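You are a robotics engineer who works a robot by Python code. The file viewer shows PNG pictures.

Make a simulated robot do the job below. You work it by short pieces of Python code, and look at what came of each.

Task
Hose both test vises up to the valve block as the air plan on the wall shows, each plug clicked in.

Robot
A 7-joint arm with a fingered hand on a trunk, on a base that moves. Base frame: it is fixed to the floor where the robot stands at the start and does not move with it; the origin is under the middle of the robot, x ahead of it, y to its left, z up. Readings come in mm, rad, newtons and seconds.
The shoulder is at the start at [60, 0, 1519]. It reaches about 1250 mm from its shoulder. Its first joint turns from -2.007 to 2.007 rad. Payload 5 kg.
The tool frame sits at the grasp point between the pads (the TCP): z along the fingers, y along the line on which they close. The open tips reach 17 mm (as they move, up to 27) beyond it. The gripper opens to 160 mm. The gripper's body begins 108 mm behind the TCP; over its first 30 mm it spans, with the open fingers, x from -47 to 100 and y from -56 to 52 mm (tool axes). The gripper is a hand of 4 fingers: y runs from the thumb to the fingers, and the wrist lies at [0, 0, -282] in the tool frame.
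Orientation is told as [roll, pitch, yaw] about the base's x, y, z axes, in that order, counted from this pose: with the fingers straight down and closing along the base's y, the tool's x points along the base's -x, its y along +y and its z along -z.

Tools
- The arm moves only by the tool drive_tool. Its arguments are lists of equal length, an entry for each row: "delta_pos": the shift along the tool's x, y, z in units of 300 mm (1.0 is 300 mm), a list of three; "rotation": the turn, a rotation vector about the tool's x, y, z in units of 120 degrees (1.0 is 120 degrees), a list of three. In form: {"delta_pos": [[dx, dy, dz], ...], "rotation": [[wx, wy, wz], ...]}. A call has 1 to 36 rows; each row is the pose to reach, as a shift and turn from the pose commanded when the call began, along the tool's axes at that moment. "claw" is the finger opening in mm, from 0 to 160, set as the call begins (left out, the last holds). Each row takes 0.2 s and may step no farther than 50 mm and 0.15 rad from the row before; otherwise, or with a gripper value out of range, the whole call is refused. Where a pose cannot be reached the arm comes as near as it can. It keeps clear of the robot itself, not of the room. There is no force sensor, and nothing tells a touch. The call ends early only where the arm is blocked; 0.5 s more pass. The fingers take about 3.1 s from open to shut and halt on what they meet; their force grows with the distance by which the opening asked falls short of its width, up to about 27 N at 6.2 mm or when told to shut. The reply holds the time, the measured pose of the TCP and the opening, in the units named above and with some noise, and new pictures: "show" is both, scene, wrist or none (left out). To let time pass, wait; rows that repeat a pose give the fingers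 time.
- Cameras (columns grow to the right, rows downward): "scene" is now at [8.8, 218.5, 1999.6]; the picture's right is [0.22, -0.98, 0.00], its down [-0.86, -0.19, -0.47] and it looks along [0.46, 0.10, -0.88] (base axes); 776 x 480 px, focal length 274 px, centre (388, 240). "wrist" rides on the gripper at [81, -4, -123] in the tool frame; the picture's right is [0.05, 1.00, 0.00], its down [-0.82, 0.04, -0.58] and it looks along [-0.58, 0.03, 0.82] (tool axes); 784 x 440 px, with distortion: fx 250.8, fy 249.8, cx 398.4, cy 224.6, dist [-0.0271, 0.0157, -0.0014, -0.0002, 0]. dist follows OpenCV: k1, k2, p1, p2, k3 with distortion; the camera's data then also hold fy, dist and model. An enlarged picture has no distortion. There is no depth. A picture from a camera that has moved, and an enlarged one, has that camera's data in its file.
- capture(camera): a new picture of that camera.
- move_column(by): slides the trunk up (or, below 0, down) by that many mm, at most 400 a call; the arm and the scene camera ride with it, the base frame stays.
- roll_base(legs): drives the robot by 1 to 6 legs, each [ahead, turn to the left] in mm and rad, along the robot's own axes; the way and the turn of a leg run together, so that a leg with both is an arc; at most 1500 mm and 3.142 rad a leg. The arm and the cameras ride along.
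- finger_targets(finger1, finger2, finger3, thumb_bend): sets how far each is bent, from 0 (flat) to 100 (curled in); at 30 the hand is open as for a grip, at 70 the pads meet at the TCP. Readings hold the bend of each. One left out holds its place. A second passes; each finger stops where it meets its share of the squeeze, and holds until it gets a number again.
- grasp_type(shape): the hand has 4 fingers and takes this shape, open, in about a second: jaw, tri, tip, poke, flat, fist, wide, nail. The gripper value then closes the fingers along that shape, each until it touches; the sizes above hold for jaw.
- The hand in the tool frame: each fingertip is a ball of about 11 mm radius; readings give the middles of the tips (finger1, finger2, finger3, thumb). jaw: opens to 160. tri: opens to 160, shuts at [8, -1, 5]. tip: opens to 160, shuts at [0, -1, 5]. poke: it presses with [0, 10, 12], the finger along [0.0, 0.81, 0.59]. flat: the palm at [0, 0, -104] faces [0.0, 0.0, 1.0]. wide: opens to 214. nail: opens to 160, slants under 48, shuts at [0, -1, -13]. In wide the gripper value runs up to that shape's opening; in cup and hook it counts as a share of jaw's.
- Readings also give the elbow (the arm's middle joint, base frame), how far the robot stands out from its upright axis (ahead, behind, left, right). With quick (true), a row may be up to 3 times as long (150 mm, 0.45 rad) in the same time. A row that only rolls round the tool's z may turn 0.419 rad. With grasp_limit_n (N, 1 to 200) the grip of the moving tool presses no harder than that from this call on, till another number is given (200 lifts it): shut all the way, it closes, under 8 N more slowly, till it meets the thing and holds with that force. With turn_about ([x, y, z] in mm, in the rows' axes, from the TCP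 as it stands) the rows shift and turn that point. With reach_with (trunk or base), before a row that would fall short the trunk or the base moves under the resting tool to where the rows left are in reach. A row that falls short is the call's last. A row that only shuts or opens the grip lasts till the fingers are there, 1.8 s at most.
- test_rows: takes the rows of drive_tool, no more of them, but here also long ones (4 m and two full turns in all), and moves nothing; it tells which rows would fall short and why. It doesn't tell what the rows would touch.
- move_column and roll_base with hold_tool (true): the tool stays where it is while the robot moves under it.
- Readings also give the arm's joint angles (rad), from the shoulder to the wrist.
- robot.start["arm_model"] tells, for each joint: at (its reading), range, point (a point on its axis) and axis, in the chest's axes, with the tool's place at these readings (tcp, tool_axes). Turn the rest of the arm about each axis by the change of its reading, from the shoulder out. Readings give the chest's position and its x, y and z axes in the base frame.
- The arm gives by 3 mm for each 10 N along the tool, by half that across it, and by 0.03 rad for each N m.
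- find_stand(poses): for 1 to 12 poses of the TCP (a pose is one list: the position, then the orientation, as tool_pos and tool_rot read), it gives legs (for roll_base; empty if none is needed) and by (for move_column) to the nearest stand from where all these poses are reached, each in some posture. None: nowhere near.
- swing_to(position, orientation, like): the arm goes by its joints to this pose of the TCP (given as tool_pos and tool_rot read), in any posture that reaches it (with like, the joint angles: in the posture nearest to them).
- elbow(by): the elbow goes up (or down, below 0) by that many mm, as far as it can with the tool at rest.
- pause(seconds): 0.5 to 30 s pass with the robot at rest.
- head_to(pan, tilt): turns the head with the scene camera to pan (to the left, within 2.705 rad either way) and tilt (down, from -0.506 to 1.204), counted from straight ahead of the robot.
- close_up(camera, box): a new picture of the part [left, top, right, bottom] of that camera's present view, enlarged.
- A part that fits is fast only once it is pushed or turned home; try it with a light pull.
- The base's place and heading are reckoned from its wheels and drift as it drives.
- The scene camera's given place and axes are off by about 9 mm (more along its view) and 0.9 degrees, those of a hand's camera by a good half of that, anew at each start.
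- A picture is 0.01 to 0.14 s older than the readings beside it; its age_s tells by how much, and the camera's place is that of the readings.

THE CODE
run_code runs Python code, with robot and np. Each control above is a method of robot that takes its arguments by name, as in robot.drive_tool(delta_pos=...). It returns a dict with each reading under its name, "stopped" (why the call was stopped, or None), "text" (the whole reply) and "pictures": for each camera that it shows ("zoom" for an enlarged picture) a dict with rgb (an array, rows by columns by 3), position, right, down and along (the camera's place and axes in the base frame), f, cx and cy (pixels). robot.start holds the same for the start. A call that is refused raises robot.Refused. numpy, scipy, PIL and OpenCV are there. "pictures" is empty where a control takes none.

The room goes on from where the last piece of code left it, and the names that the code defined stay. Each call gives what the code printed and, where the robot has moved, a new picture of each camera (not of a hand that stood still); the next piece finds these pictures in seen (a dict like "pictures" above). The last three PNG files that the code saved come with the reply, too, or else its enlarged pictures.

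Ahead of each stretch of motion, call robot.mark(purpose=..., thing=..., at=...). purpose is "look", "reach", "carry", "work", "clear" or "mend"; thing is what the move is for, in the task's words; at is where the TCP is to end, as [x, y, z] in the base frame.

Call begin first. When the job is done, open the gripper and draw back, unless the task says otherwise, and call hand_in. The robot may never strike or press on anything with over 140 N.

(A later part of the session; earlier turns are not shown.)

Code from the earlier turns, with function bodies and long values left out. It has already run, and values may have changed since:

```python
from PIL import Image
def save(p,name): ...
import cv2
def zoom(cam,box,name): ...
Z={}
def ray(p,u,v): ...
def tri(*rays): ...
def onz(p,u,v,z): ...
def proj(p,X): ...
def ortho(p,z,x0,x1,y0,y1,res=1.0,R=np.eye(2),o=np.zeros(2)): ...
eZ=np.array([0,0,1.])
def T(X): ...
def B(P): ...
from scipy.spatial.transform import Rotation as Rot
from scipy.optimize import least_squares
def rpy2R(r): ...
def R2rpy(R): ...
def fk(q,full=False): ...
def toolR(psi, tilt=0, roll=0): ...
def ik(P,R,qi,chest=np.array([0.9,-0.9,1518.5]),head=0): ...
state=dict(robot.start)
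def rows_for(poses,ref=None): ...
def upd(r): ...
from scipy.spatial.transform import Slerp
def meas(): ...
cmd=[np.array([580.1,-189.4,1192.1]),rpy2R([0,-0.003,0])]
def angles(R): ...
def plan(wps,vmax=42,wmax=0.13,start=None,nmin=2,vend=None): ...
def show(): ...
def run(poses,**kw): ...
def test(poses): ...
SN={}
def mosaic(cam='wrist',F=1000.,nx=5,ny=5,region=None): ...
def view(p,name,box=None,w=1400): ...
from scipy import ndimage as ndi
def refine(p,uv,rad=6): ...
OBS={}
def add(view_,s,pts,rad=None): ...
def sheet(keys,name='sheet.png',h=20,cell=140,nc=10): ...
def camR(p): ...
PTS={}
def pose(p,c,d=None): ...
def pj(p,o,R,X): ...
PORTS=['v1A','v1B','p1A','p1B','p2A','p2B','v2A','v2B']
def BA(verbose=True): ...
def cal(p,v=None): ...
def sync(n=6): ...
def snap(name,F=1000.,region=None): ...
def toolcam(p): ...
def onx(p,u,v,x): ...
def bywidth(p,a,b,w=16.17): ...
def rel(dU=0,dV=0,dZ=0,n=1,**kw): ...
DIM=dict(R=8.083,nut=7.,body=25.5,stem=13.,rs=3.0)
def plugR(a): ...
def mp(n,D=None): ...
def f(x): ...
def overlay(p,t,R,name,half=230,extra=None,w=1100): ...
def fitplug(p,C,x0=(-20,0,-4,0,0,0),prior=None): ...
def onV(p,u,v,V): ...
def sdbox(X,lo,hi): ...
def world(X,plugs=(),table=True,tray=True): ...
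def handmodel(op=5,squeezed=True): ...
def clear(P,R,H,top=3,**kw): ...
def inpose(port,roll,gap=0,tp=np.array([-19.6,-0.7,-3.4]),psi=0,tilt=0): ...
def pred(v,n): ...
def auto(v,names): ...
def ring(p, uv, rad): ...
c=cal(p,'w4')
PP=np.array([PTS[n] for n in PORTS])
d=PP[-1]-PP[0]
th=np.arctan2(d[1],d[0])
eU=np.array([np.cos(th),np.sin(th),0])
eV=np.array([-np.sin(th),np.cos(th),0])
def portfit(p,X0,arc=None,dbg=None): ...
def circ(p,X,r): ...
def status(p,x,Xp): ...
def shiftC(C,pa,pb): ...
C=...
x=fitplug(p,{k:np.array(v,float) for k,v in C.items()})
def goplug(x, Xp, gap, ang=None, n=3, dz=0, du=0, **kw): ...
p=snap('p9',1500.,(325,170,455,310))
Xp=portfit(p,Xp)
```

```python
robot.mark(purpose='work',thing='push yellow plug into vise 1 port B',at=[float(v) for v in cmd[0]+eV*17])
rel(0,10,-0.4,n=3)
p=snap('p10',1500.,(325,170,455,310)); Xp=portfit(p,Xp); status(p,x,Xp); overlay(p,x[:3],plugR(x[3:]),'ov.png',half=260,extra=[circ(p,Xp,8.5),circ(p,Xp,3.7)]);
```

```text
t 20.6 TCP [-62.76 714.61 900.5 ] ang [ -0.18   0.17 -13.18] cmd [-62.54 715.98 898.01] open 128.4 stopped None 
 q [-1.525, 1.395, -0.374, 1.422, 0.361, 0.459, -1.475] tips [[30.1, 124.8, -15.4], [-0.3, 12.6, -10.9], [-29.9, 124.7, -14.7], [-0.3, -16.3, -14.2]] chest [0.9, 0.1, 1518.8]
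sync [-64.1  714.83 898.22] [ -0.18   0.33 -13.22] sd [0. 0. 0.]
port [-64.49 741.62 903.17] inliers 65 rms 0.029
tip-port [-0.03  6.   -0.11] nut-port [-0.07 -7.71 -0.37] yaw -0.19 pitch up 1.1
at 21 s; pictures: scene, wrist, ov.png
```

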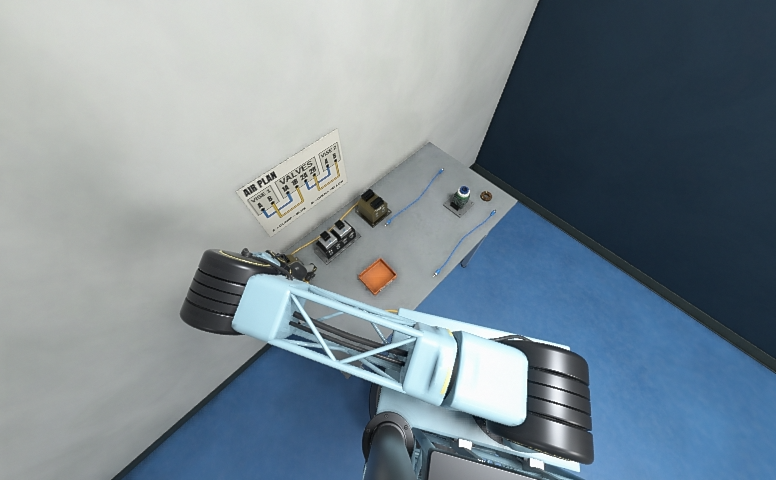

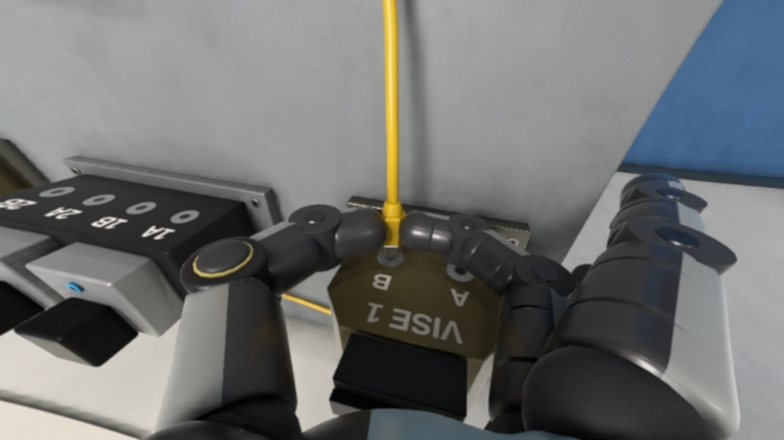

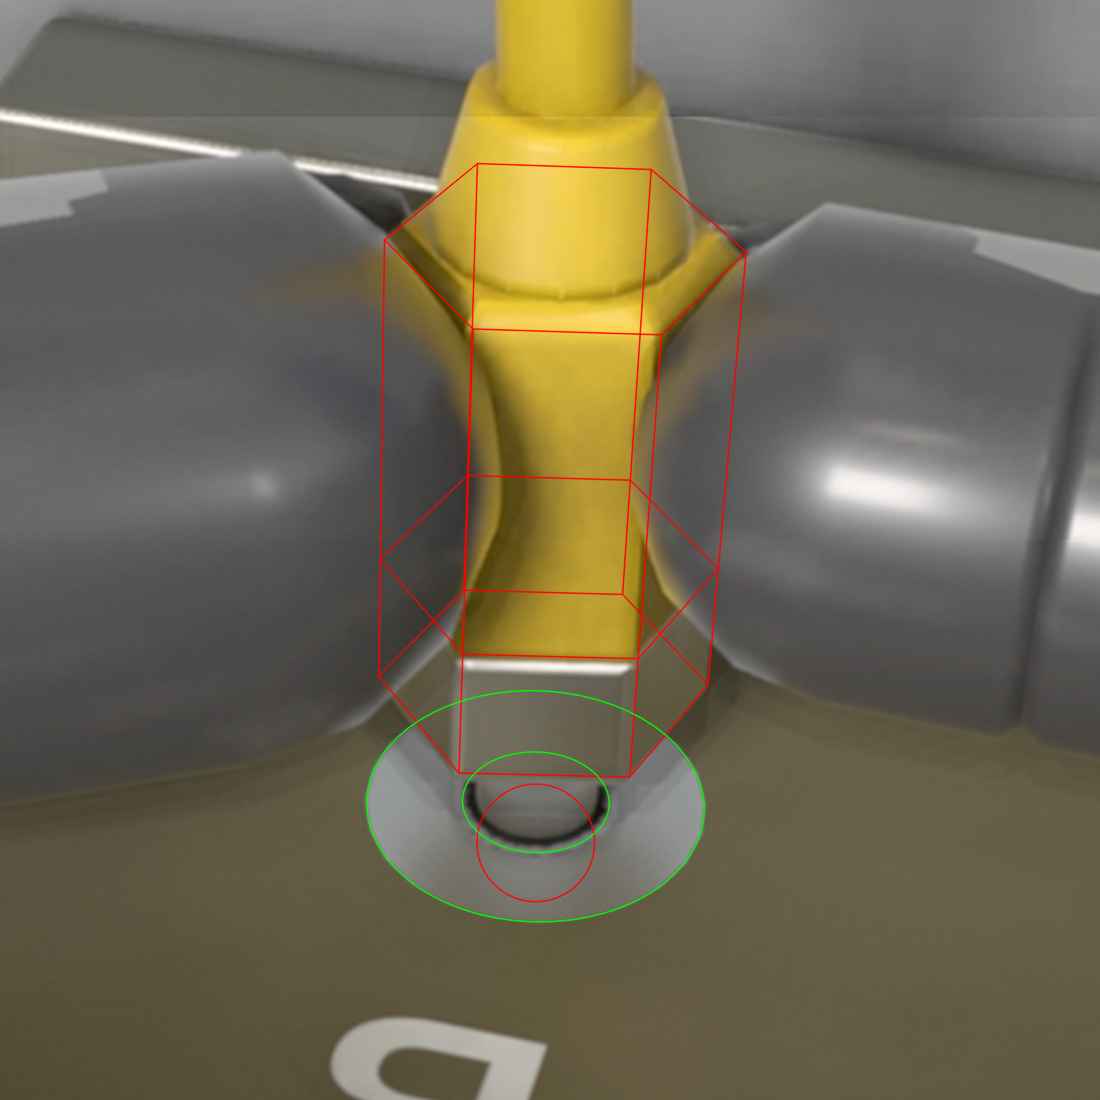

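```python
rel(0,10,0,n=4)
p=snap('p11',1500.,(325,170,455,310)); Xp=portfit(p,Xp); status(p,x,Xp); overlay(p,x[:3],plugR(x[3:]),'ov.png',half=260,extra=[circ(p,Xp,8.5),circ(p,Xp,3.7)]);
```

```text
t 21.9 TCP [-62.74 720.4  900.6 ] ang [ -0.18   0.06 -13.18] cmd [-64.1  724.83 898.22] open 128.3 stopped None 
 q [-1.518, 1.403, -0.375, 1.398, 0.354, 0.476, -1.47] tips [[30.1, 124.8, -15.4], [-0.3, 12.6, -10.9], [-29.9, 124.7, -14.7], [-0.3, -16.3, -14.2]] chest [0.2, 0.4, 1519.2]
sync [-62.16 721.23 898.09] [ -0.17   0.12 -13.16] sd [0. 0. 0.]
port [-63.   741.29 903.26] inliers 49 rms 0.036
tip-port [ 0.43 12.75 -0.46] nut-port [ 0.38 -0.97 -0.67] yaw -0.19 pitch up 0.88
at 22 s; pictures: scene, wrist, ov.png
```

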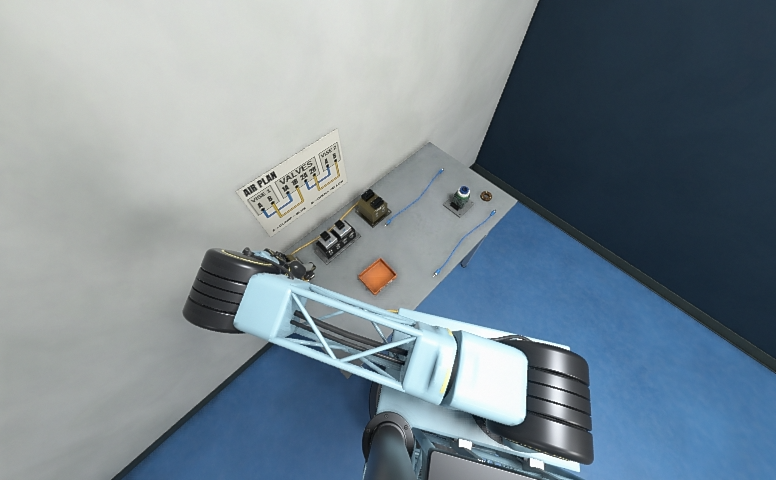

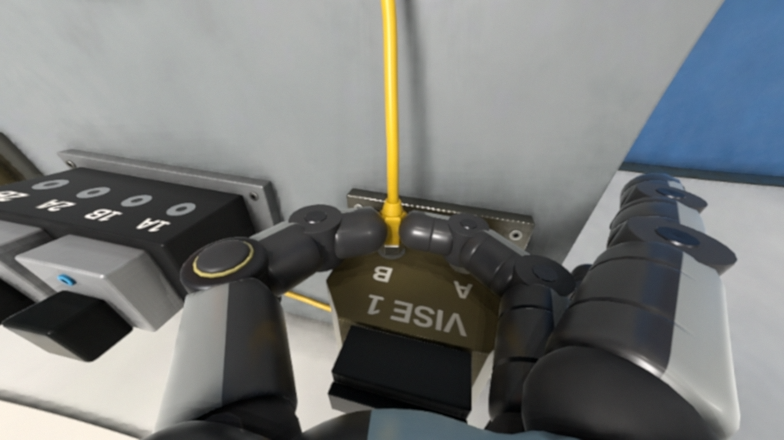

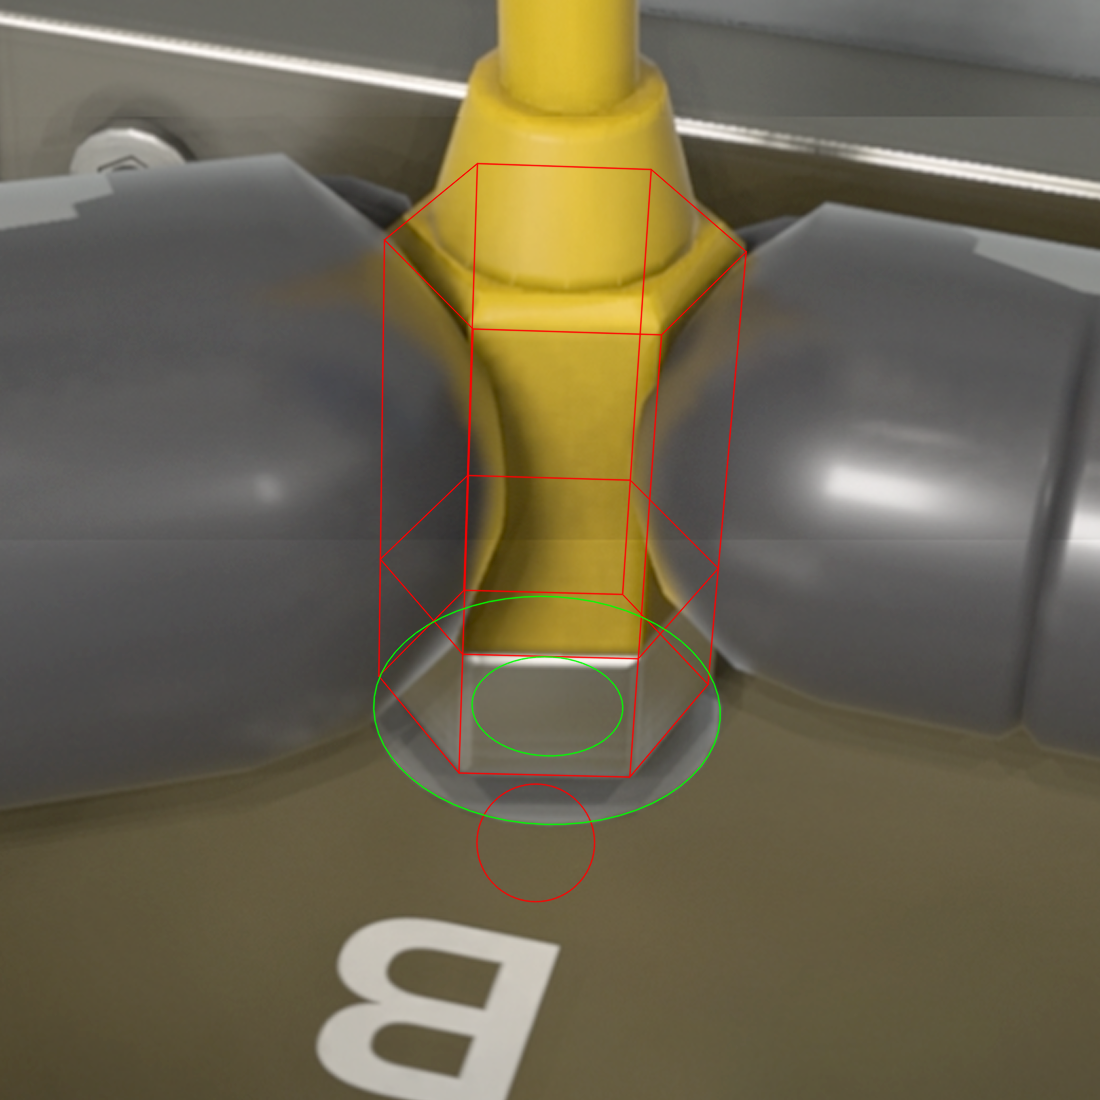

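```python
def gapfit(p,Xp,C,roll):
    """plug on the port axis: fit gap (and roll) from clicked corners"""
    c=cal(p)
    def f(z):
        R=toolR(z[2],z[3],z[1]); o=Xp-eV*z[0]
        return np.r_[np.concatenate([proj(c,o+R@mp(k))[0]-v for k,v in C.items()]),z[2]*.5,z[3]*.5]
    so=least_squares(f,[1,roll,0,0]); print('gap,roll,yaw,pitch',so.x,'rms',np.sqrt(np.mean(so.fun**2)).round(2)); return so.x
def crop(p,name,X=None,half=140,w=1000):
    c=proj(cal(p),X)[0] if X is not None else proj(toolcam(p),[-12,0,-4])[0]; k=w/(2*half)
    M=np.array([[k,0,w/2-k*c[0]],[0,k,w/2-k*c[1]]]); im=cv2.warpAffine(p['rgb'],M,(w,w),flags=cv2.INTER_CUBIC)
    im=(255*(im/255.)**0.7).astype(np.uint8)
    if name: Image.fromarray(im).save(name)
    return im,(lambda uv:(np.array(uv,float)-w/2)/k+c)
X11=Xp.copy(); a,inv11=crop(SN['p11'],None,Xp,half=110,w=700)
rel(0,2.5,0,n=2)
p=snap('p12',1500.,(325,170,455,310)); Xp=portfit(p,Xp); status(p,x,Xp); b,inv12=crop(p,None,Xp,half=110,w=700)
Image.fromarray(np.hstack([a,b])).save('cmp.png')
```

```text
t 22.5 TCP [-62.62 720.59 900.5 ] ang [ -0.29   0.06 -13.18] cmd [-62.16 723.73 898.09] open 128.3 stopped None 
 q [-1.518, 1.405, -0.375, 1.395, 0.354, 0.48, -1.47] tips [[30.1, 124.8, -15.4], [-0.3, 12.6, -10.9], [-29.9, 124.7, -14.7], [-0.3, -16.3, -14.2]] chest [-0.1, -0.1, 1519.2]
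sync [-62.07 721.5  897.95] [ -0.22   0.08 -13.17] sd [0. 0. 0.]
port [-62.8  740.65 903.52] inliers 47 rms 0.04
tip-port [ 0.35 13.67 -0.87] nut-port [ 0.29 -0.05 -1.08] yaw -0.23 pitch up 0.85
at 23 s; pictures: scene, wrist, cmp.png
```

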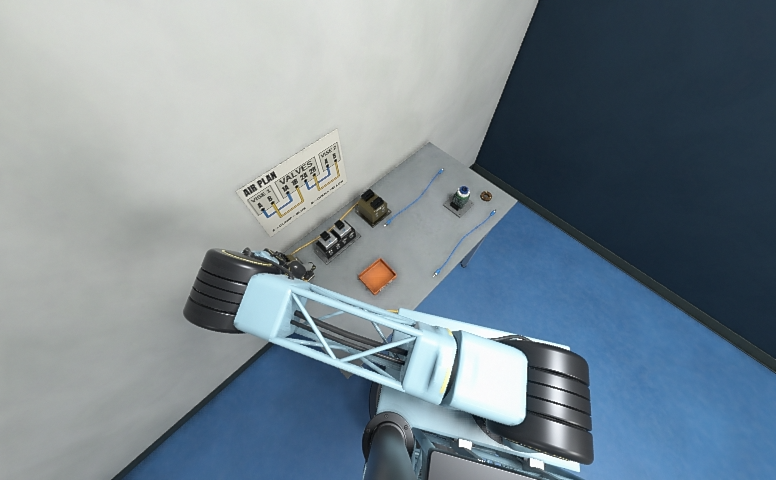

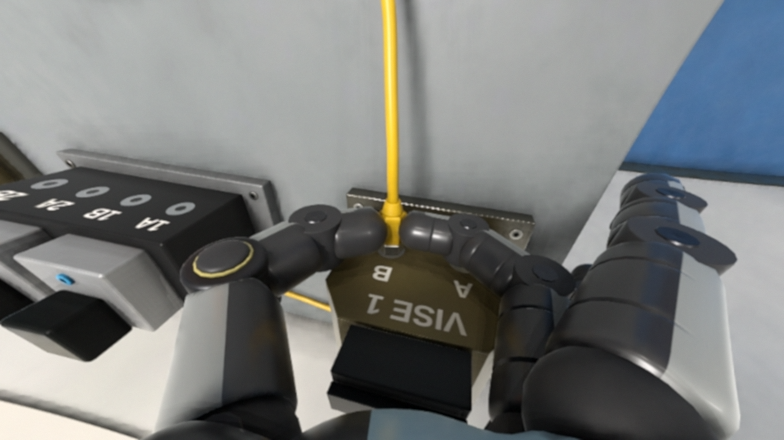

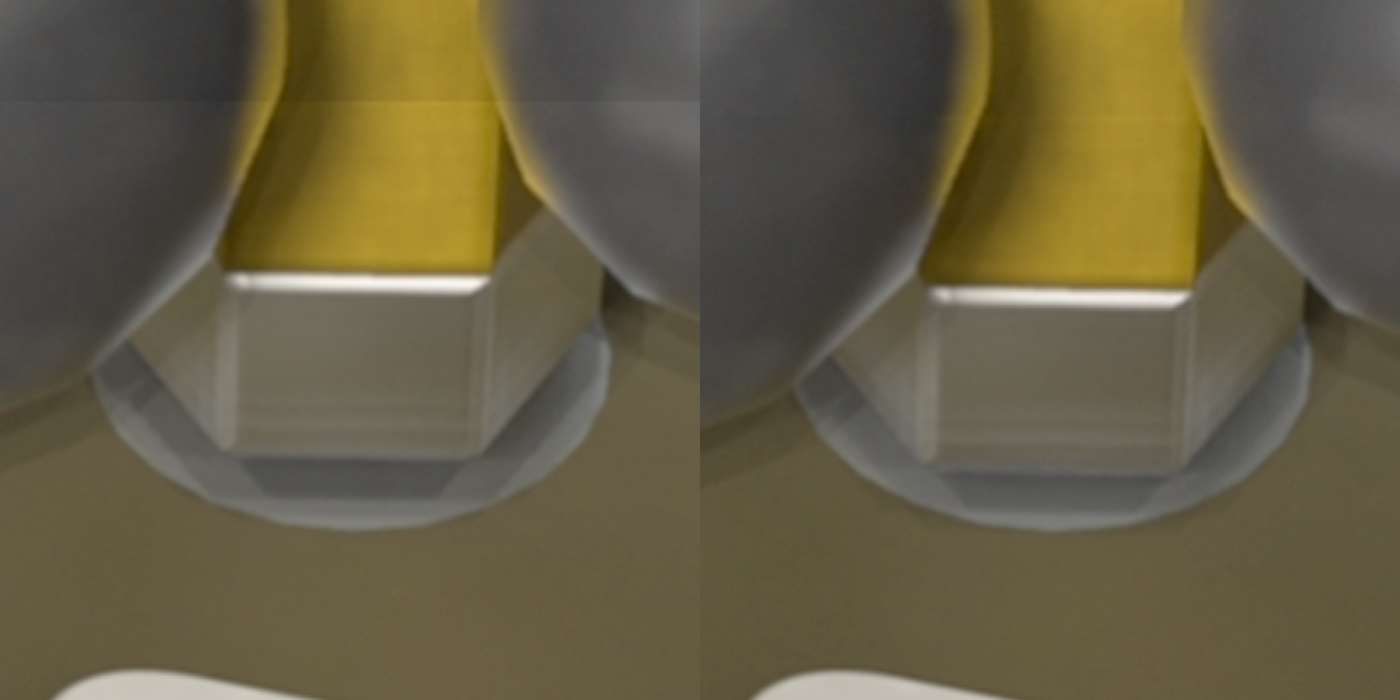

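```python
gapfit(SN['p11'],X11,{k:inv11(v) for k,v in dict(nTL=(218,270),nTR=(493,273),fTL=(216,456),fTR=(484,457),fR=(600,315)).items()},-13)
gapfit(SN['p12'],Xp,{k:inv12(v) for k,v in dict(nTL=(219,283),nTR=(494,286),fTL=(217,470),fTR=(485,471),fR=(602,328)).items()},-13)
rel(0,2.5,0,n=2)
p=snap('p13',1500.,(325,170,455,310)); Xp=portfit(p,Xp); status(p,x,Xp); a=b; b,inv=crop(p,None,Xp,half=110,w=700)
Image.fromarray(np.hstack([a,b])).save('cmp.png')
```

```text
gap,roll,yaw,pitch [  1.57 -14.36   1.31   1.25] rms 0.94
gap,roll,yaw,pitch [  0.99 -14.74   1.12   1.29] rms 0.88
t 23.2 TCP [-63.72 723.09 901.1 ] ang [ -0.06   0.06 -13.18] cmd [-62.07 724.   897.95] open 128.3 stopped None 
 q [-1.517, 1.407, -0.377, 1.384, 0.353, 0.487, -1.468] tips [[30.1, 124.8, -15.4], [-0.3, 12.6, -10.9], [-29.9, 124.7, -14.7], [-0.3, -16.3, -14.2]] chest [0.2, -0.4, 1519.3]
sync [-62.2  724.35 898.24] [ -0.08   0.05 -13.26] sd [0. 0. 0.]
port [-62.9  742.72 903.26] inliers 45 rms 0.03
tip-port [ 0.22 14.44 -0.34] nut-port [ 0.2   0.72 -0.53] yaw -0.09 pitch up 0.81
at 23 s; pictures: scene, wrist, cmp.png
```

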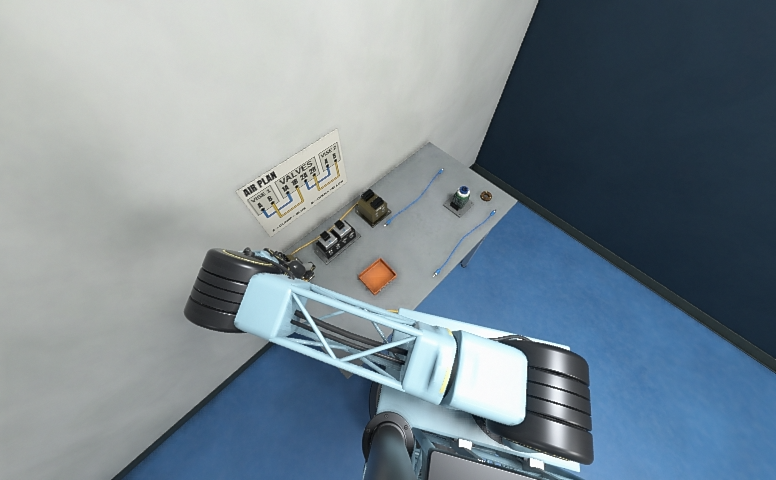

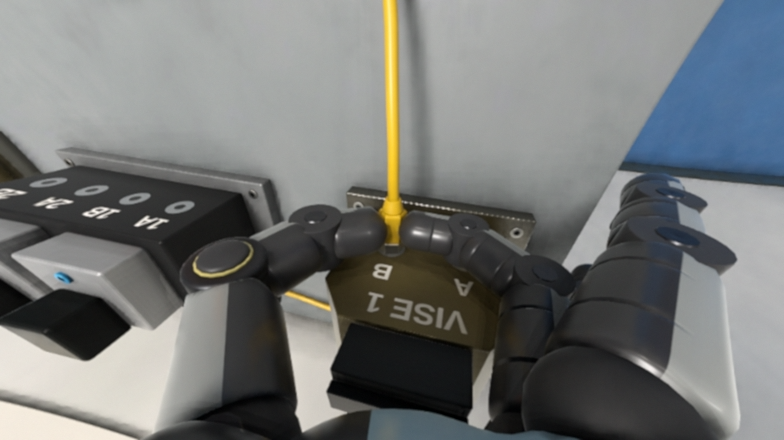

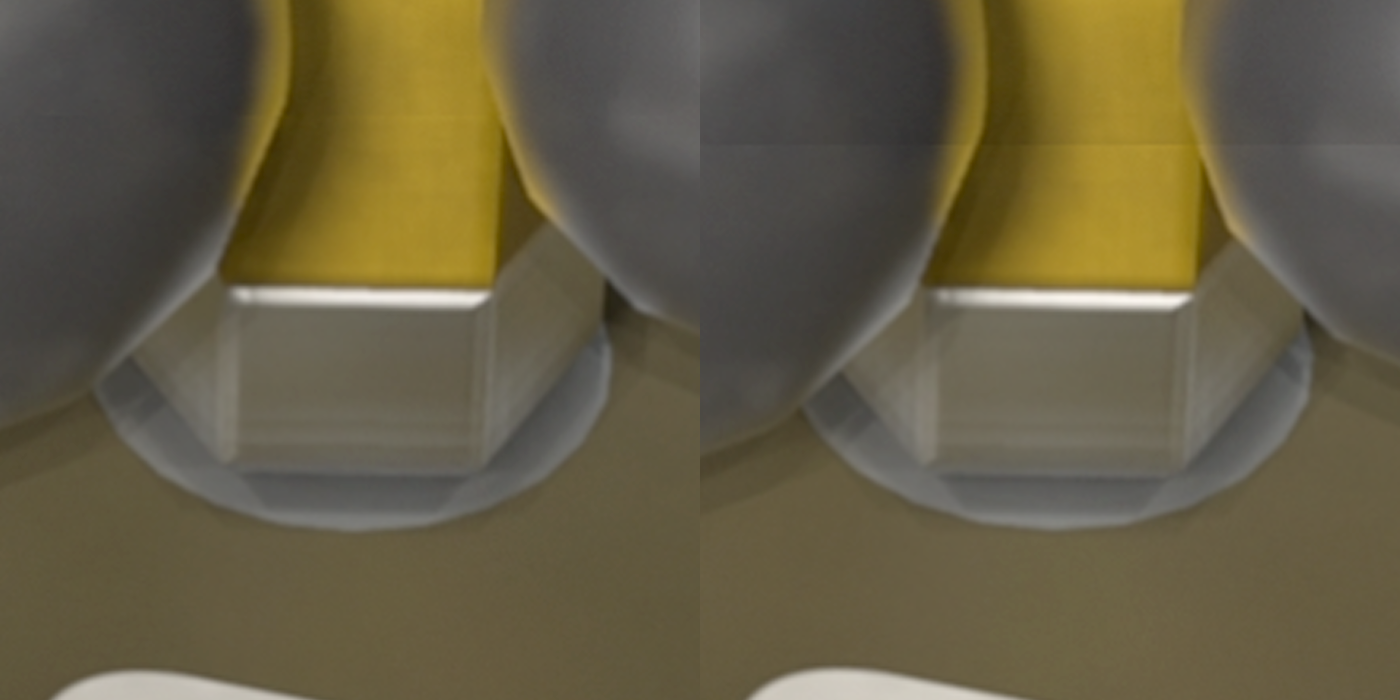

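```python
rel(0,-11,0,n=4)
p=snap('p14',1500.,(325,170,455,310)); Xp=portfit(p,Xp); status(p,x,Xp); a=b; b,inv=crop(p,None,Xp,half=110,w=700)
Image.fromarray(np.hstack([a,b])).save('cmp.png')
```

```text
!! time_s: 24.3
tool_pos: [329.6, 646.2, 901.4]
tool_rot: [-0.228, -0.008, 1.01]
opening: 128.3
shape: fingers
bend: [2.0, 73.0, 2.0, 86.0]
fingertips: [[30.1, 124.8, -15.4], [-0.3, 12.6, -10.9], [-29.9, 124.7, -14.7], [-0.3, -16.3, -14.2]]
joint angles: [-1.518, 1.4, -0.374, 1.401, 0.349, 0.468, -1.468]
elbow: [100.4, 495.2, 1563.7]
joints allow a turn about the tool's z of: [2.269, -2.443]
trunk travel left (down, up): [-874.0, 116.0]
robot x, y, heading: [2.9, -0.7, -0.0]
stands out: [400.0, 310.0, 755.0, 350.0]
chest position: [0.4, 1.9, 1520.3]
chest axes: [[1.0, -0.0002, -0.0003], [0.0002, 1.0, -0.0009], [0.0003, 0.0009, 1.0]]
head pan, tilt: [0.22, 1.082]
t 24.3 TCP [-63.76 722.6  901.4 ] ang [ -0.06   0.46 -13.06] cmd [-62.2  713.35 898.24] open 128.3 stopped None 
 q [-1.518, 1.4, -0.374, 1.401, 0.349, 0.468, -1.468] tips [[30.1, 124.8, -15.4], [-0.3, 12.6, -10.9], [-29.9, 124.7, -14.7], [-0.3, -16.3, -14.2]] chest [0.4, 1.9, 1520.3]
sync [-63.82 722.77 899.07] [ -0.02   0.39 -13.13] sd [0. 0. 0.]
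port [-64.27 740.98 902.76] inliers 44 rms 0.047
tip-port [-0.05 14.57  1.18] nut-port [-0.06  0.85  0.9 ] yaw -0.04 pitch up 1.15
at 24 s; pictures: scene, wrist, cmp.png
```

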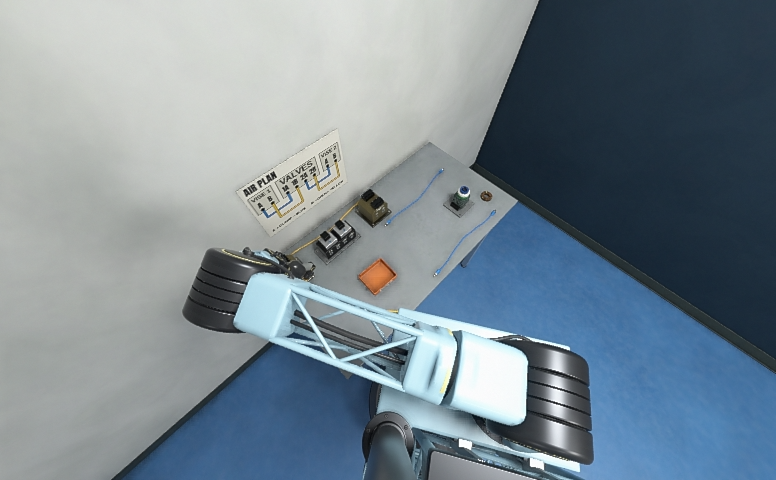

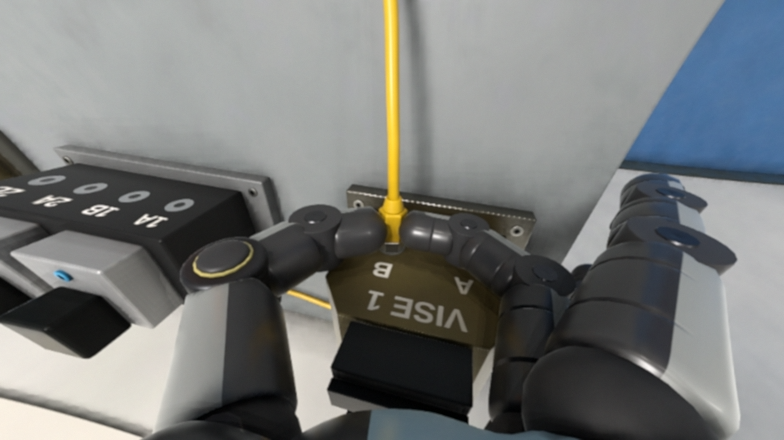

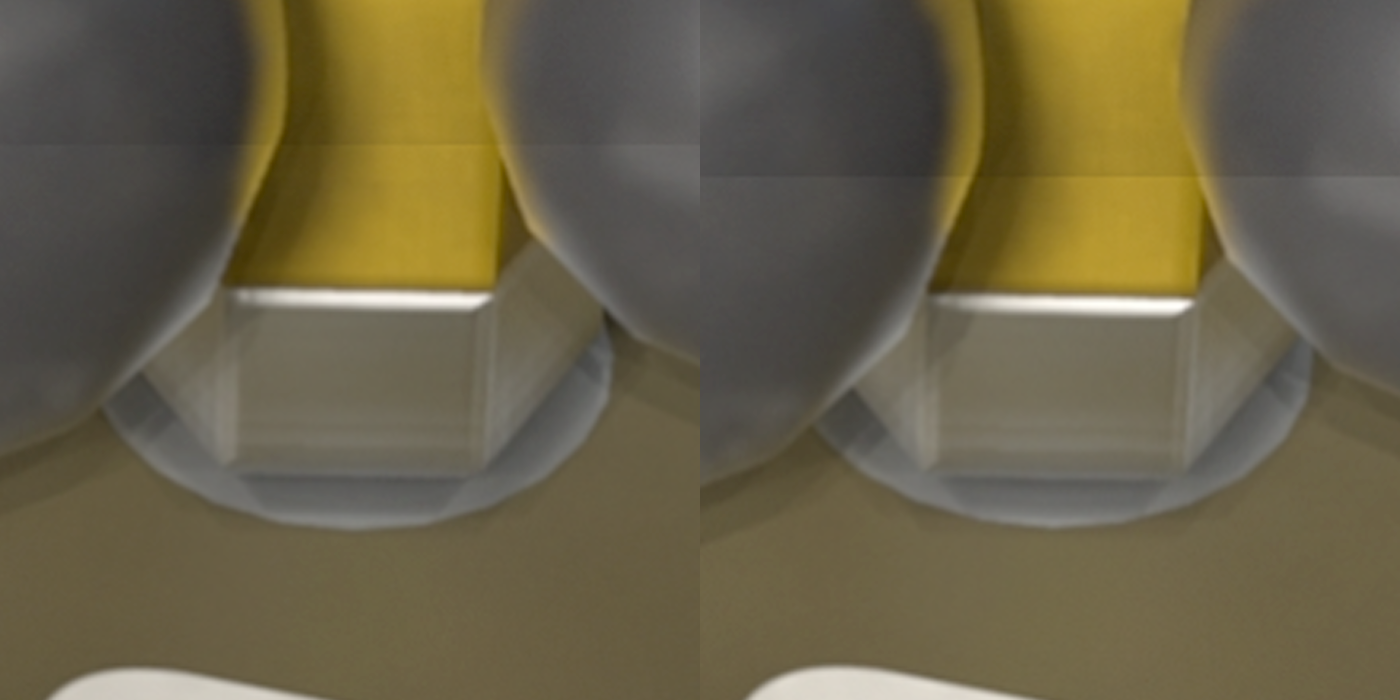

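```python
robot.mark(purpose='clear',thing='yellow plug in vise 1 port B',at=[float(v) for v in B([-64,690,960])])
rel(claw=21); print(state['shape'],state['bend'])
p=snap('p15',1500.,(325,170,455,310)); Xp=portfit(p,Xp); crop(p,'c.png',Xp,half=300,w=900);
```

```text
t 25.6 TCP [-63.32 721.34 899.4 ] ang [ -0.01   0.17 -13.18] cmd [-63.82 722.77 899.07] open 20.9 stopped None 
 q [-1.518, 1.4, -0.372, 1.405, 0.351, 0.468, -1.468] tips [[29.7, 124.9, -14.8], [-0.4, 20.9, -11.9], [-29.9, 124.7, -14.7], [-0.2, -23.8, -13.8]] chest [-0.5, 1.2, 1519.0]
nail [0.0, 70.0, 2.0, 55.0]
sync [-63.75 719.55 898.52] [ -0.16   0.28 -13.15] sd [0. 0. 0.]
port [-63.94 740.51 903.83] inliers 54 rms 0.035
at 26 s; pictures: scene, wrist, c.png
```

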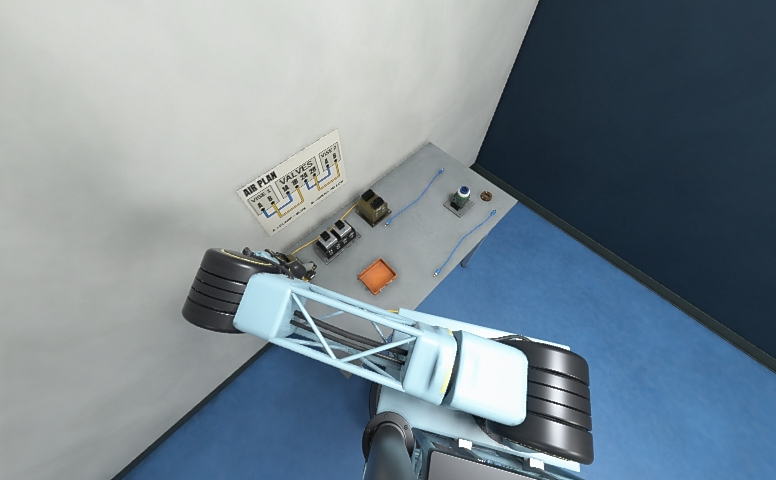

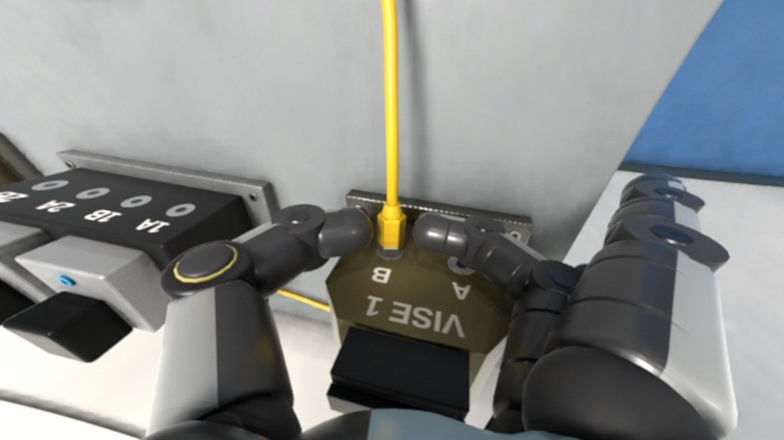

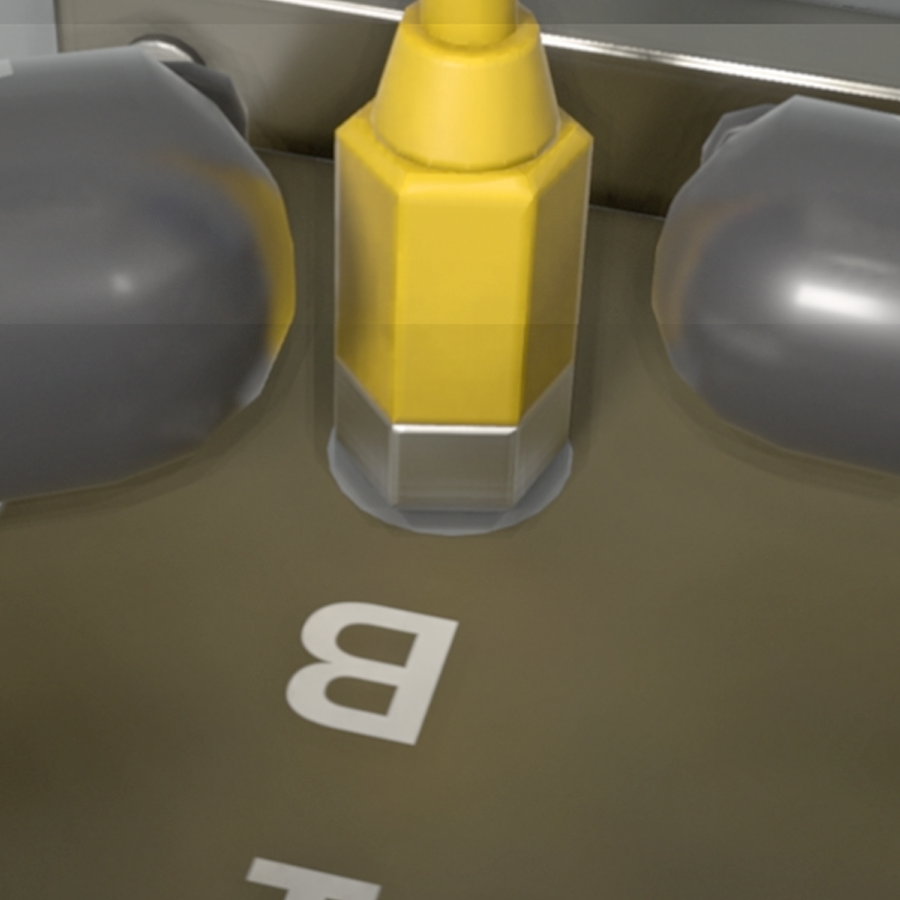

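```python
_,inv=crop(p,None,Xp,half=300,w=900)
gapfit(p,Xp,{k:inv(v) for k,v in dict(rL=(335,131),rR=(594,138),nL=(335,357),nTL=(391,424),nTR=(519,426),nR=(574,363),fL=(334,440),fTL=(390,509),fTR=(515,511),fR=(571,446)).items()},-13)
PU=dict(zip(PORTS,T(PP)[:,0])); ZP=904.0; ZT=858.3; VF=740.6
g=T(cmd[0])
ps=plan([([g[0]-4,g[1]-8,g[2]+22],(0,0,-11)),([-30,660,975],(5,0,-3)),([130,520,1010],(35,0,0))],vmax=40)
ps2=plan([([372,358,935],(90,0,0))],start=ps[-1])
test(ps+ps2); print(min(clear(P,R,handmodel(21,False),plugs=['v1B'])[0] for P,R in ps))
run(ps)
p=snap('w5',700.); print(view(p,'w5.png',w=1568))
```

```text
gap,roll,yaw,pitch [  0.68 -15.18  -0.02   1.61] rms 0.98
20 every row is in reach
fingertips at the last pose, as now bent (base frame): [[465.0, -17.0, 953.0], [495.0, 87.0, 950.0], [414.0, 15.0, 953.0], [519.0, 125.0, 951.0]]
(12.5, 'thumb', 'plugv1B')
t 28.1 TCP [ 131.24  520.02 1011.5 ] ang [34.89  0.06  0.  ] cmd [ 130.  520. 1010.] open 21.4 stopped None 
 q [-0.841, 0.995, 0.005, 2.129, -0.133, 0.017, -2.213] tips [[30.4, 124.2, -14.6], [-0.4, 20.9, -11.9], [-29.9, 124.1, -14.9], [-0.2, -23.8, -13.8]] chest [-0.5, 0.4, 1516.5]
sync [ 129.65  518.57 1010.3 ] [34.83  0.14 -0.05] sd [0. 0. 0.]
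0.716636197440585
at 28 s; pictures: scene, wrist, w5.png
```

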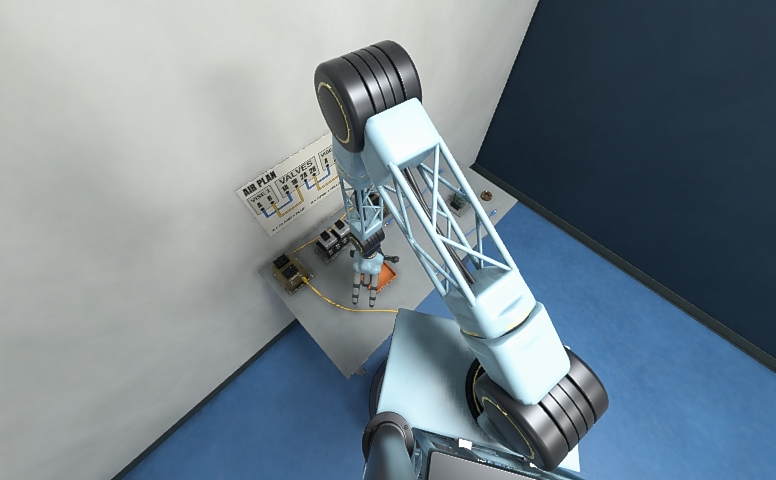

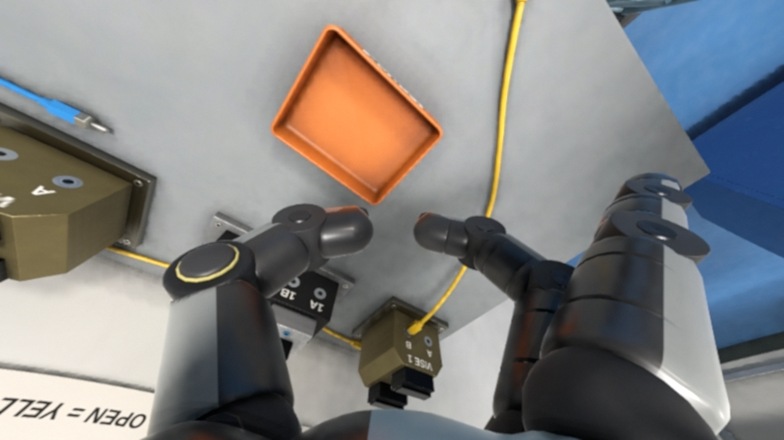

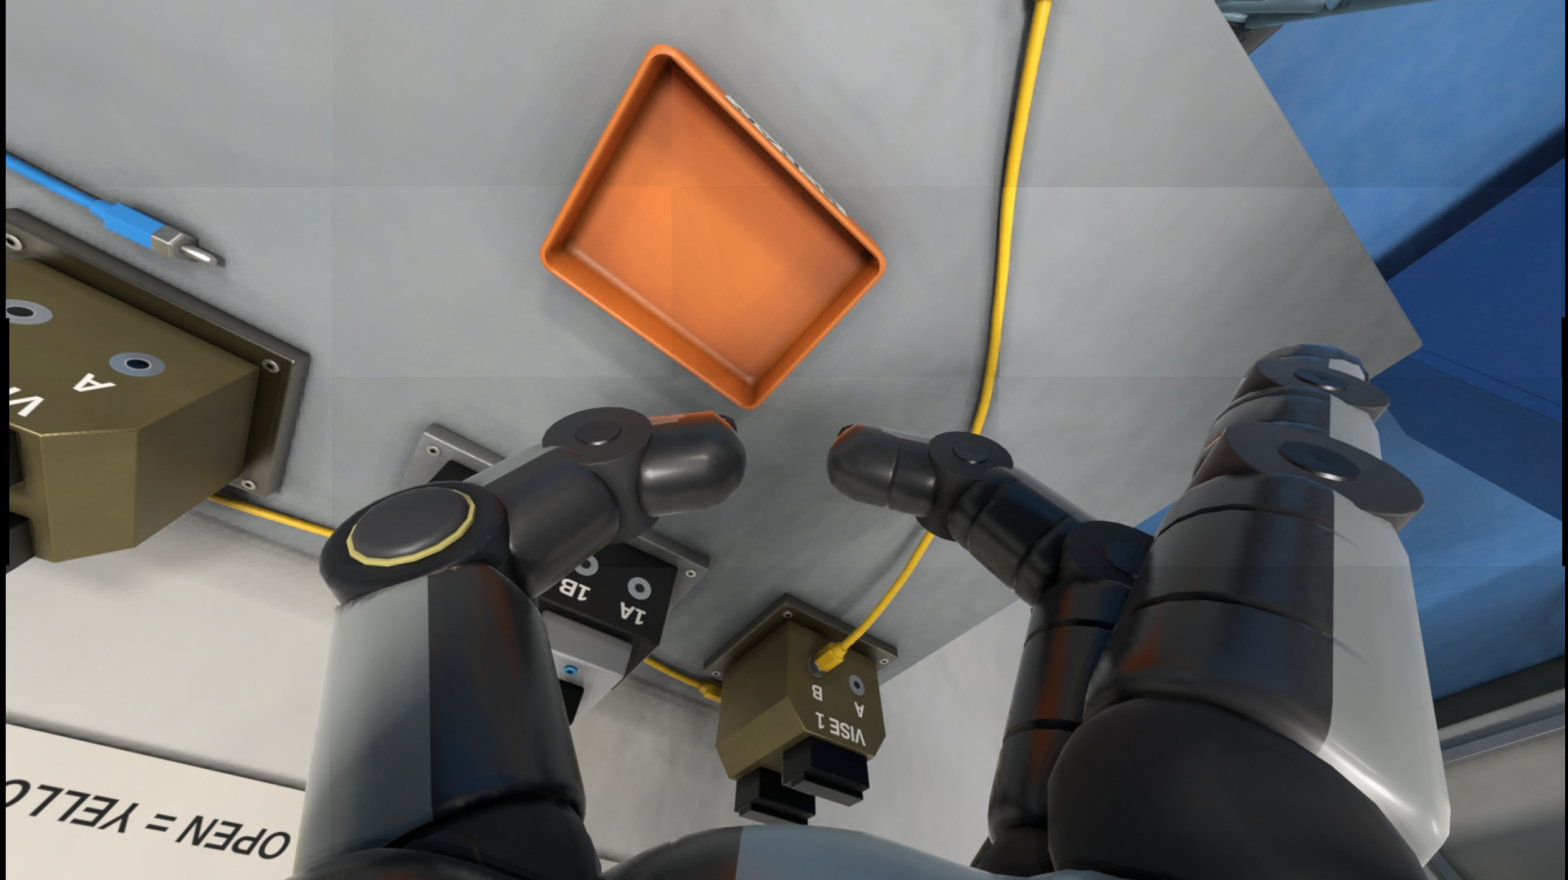

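```python
c=cal(SN['w5']); k=.716636
for uv in [(1043,2),(1020,120),(1005,230),(995,340),(978,430),(928,540),(880,610)]: print(T(onz(c,uv[0]/k,uv[1]/k,ZT+3)))
print('tray',[T(onz(c,u/k,v/k,ZT+30)) for u,v in [(662,45),(543,258),(750,408),(884,266)]])
print('edge',[T(onz(c,u/k,v/k,ZT)) for u,v in [(1215,2),(1421,345),(1030,595),(900,675)]])
s0=cal(SN['s0'])
X,e=tri(ray(s0,486/.97765,262/.97765),ray(cal(SN['w1'],'w1'),583/.50176,818/.50176)); print(T(X),e)
for n,a,b in [('N',(334,345),(140,815)),('poster edge',(334,345),(140,815))]: pass
view(SN['s0'],'a.png',box=(250,200,550,450),w=900); view(SN['w5'],'b.png',box=(0,960,480,1232),w=960)
Z['l']=zoom('scene',[340,280,420,335],'l.png')
```

```text
[117.81 365.17 861.3 ]
[ 92.36 396.44 861.3 ]
[ 60.26 430.7  861.3 ]
[ 17.29 472.36 861.3 ]
[-22.95 519.25 861.3 ]
[-70.39 608.62 861.3 ]
[-99.46 692.54 861.3 ]
tray [array([228.39, 470.63, 888.3 ]), array([234.23, 574.57, 888.3 ]), array([110.29, 581.92, 888.3 ]), array([104.52, 478.43, 888.3 ])]
edge [array([ 61.1, 320.7, 858.3]), array([-183.8,  321.6,  858.3]), array([-188.62,  602.85,  858.3 ]), array([-187.42,  756.83,  858.3 ])]
[ 344.67  911.66 1010.65] [9.945569797406309, 9.945569797406419]
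at 28 s; pictures: a.png, b.png, l.png
```

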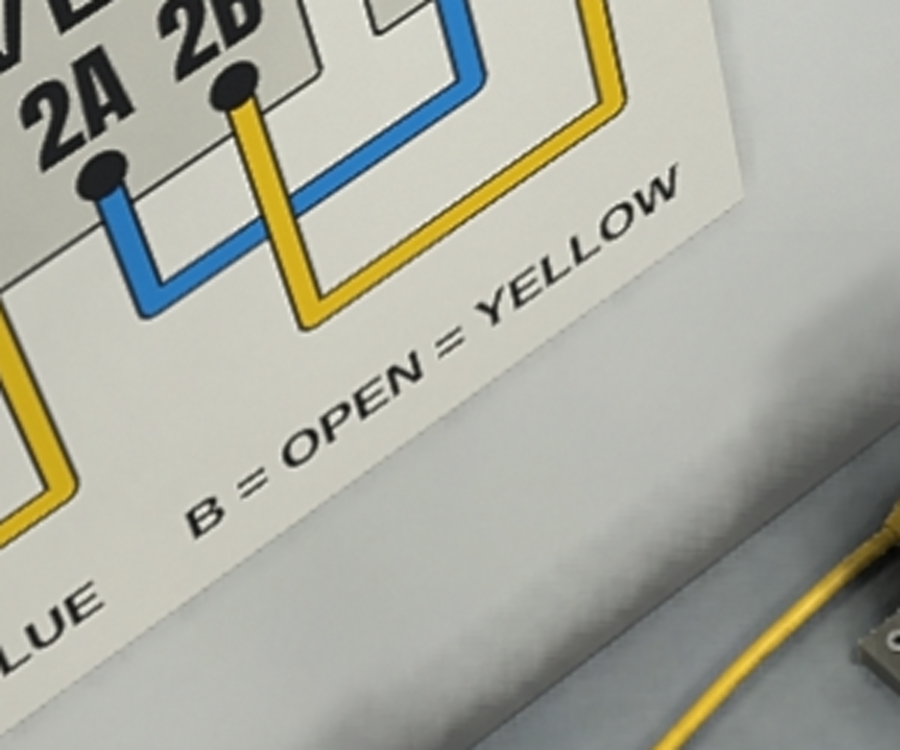

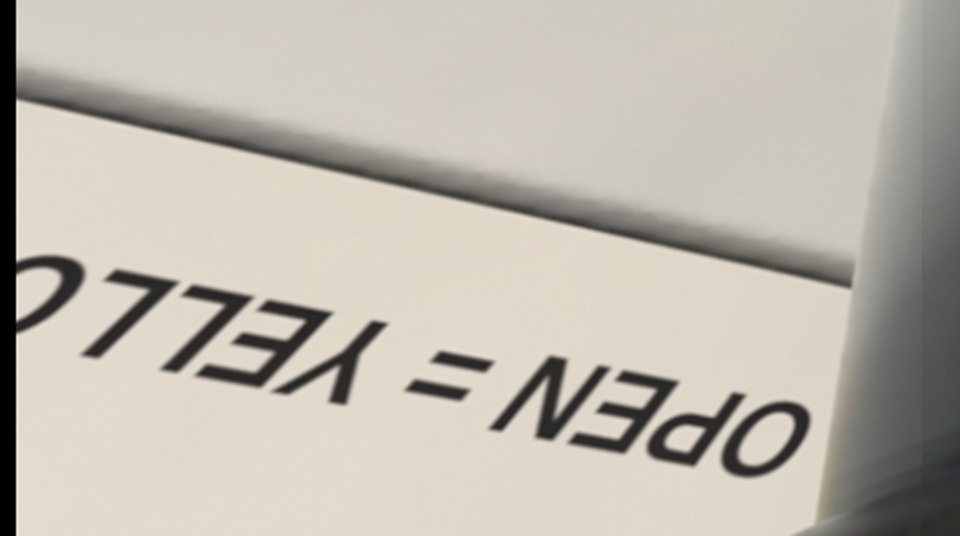

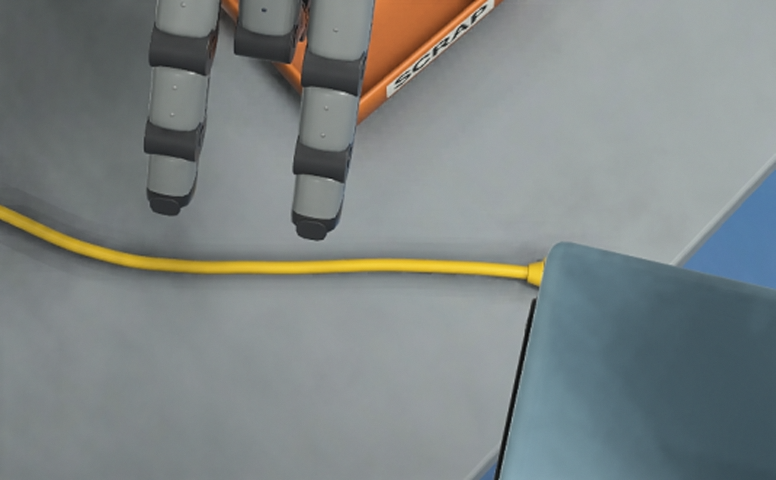

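```python
for n,a,b in [('Y foot',(537,247),(338,403)),('N foot',(476,291),(496,430)),('E',(545,243),(275,393))]: pass
X,e=tri(ray(s0,250+505/3,200+316/3),ray(c,378/2,960+322/2)); print('poster Y foot',T(X),e)
robot.mark(purpose='reach',thing='free plug of the yellow hose',at=[float(v) for v in B([126,355,858])])
ps=plan([([126,357,915],(-141,0,0))],wmax=0.145)
test(ps+plan([([126,355,858],(-141,0,0))],start=ps[-1]))
```

```text
poster Y foot [ 271.81  925.1  1021.37] [2.0602948572536026, 2.060294857253536]
25 every row is in reach
fingertips at the last pose, as now bent (base frame): [[417.0, 279.0, 874.0], [318.0, 236.0, 873.0], [424.0, 219.0, 875.0], [273.0, 231.0, 875.0]]
at 28 s; pictures: scene, wrist
```

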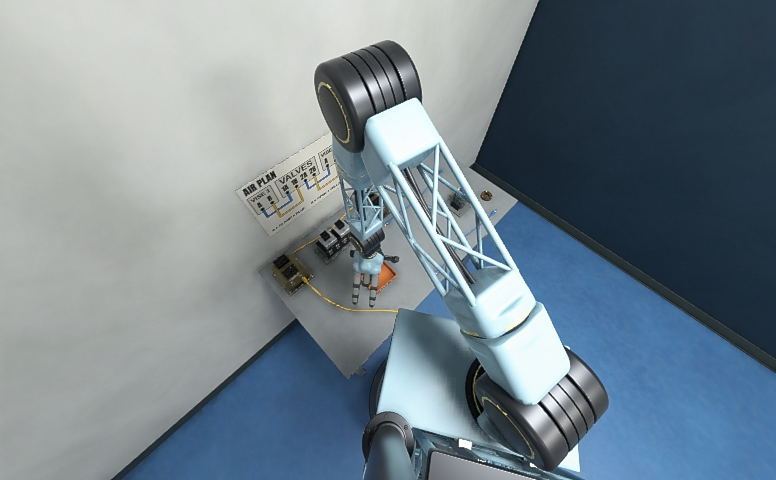

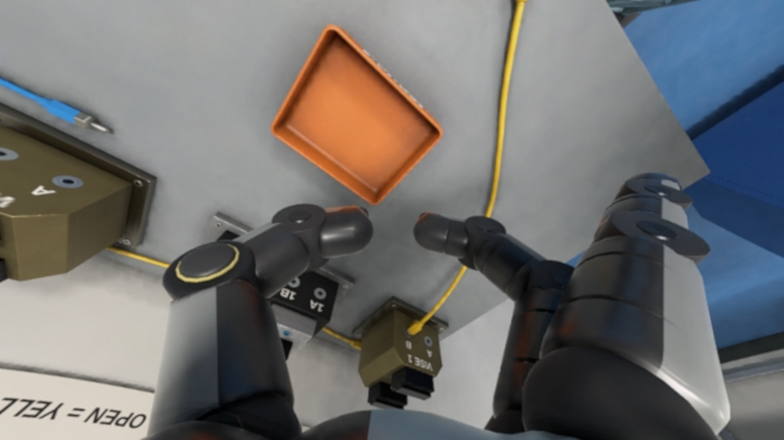

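```python
ps=plan([([126,357,903],(-141,0,0))],wmax=0.145)
print(min(clear(P,R,handmodel(26,False),plugs=['v1B'])[0] for P,R in ps))
run(ps,claw=26)
p=snap('q1',1500.,(325,130,455,280)); print(view(p,'q.png',w=p['rgb'].shape[1]))
```

```text
(20.4, 'f1', 'tray')
t 33.0 TCP [129.06 356.99 905.1 ] ang [-140.9     0.4    -0.11] cmd [126. 357. 903.] open 25.4 stopped None 
 q [-0.112, 1.457, 0.527, 2.299, 0.808, -0.773, -0.585] tips [[30.4, 124.2, -14.6], [-0.6, 24.2, -11.3], [-29.9, 124.1, -14.9], [0.2, -24.9, -13.9]] chest [-0.4, -0.5, 1518.8]
sync [127.56 358.49 903.26] [-140.89    0.4    -0.25] sd [0. 0. 0.]
1.0
at 33 s; pictures: scene, wrist, q.png
```

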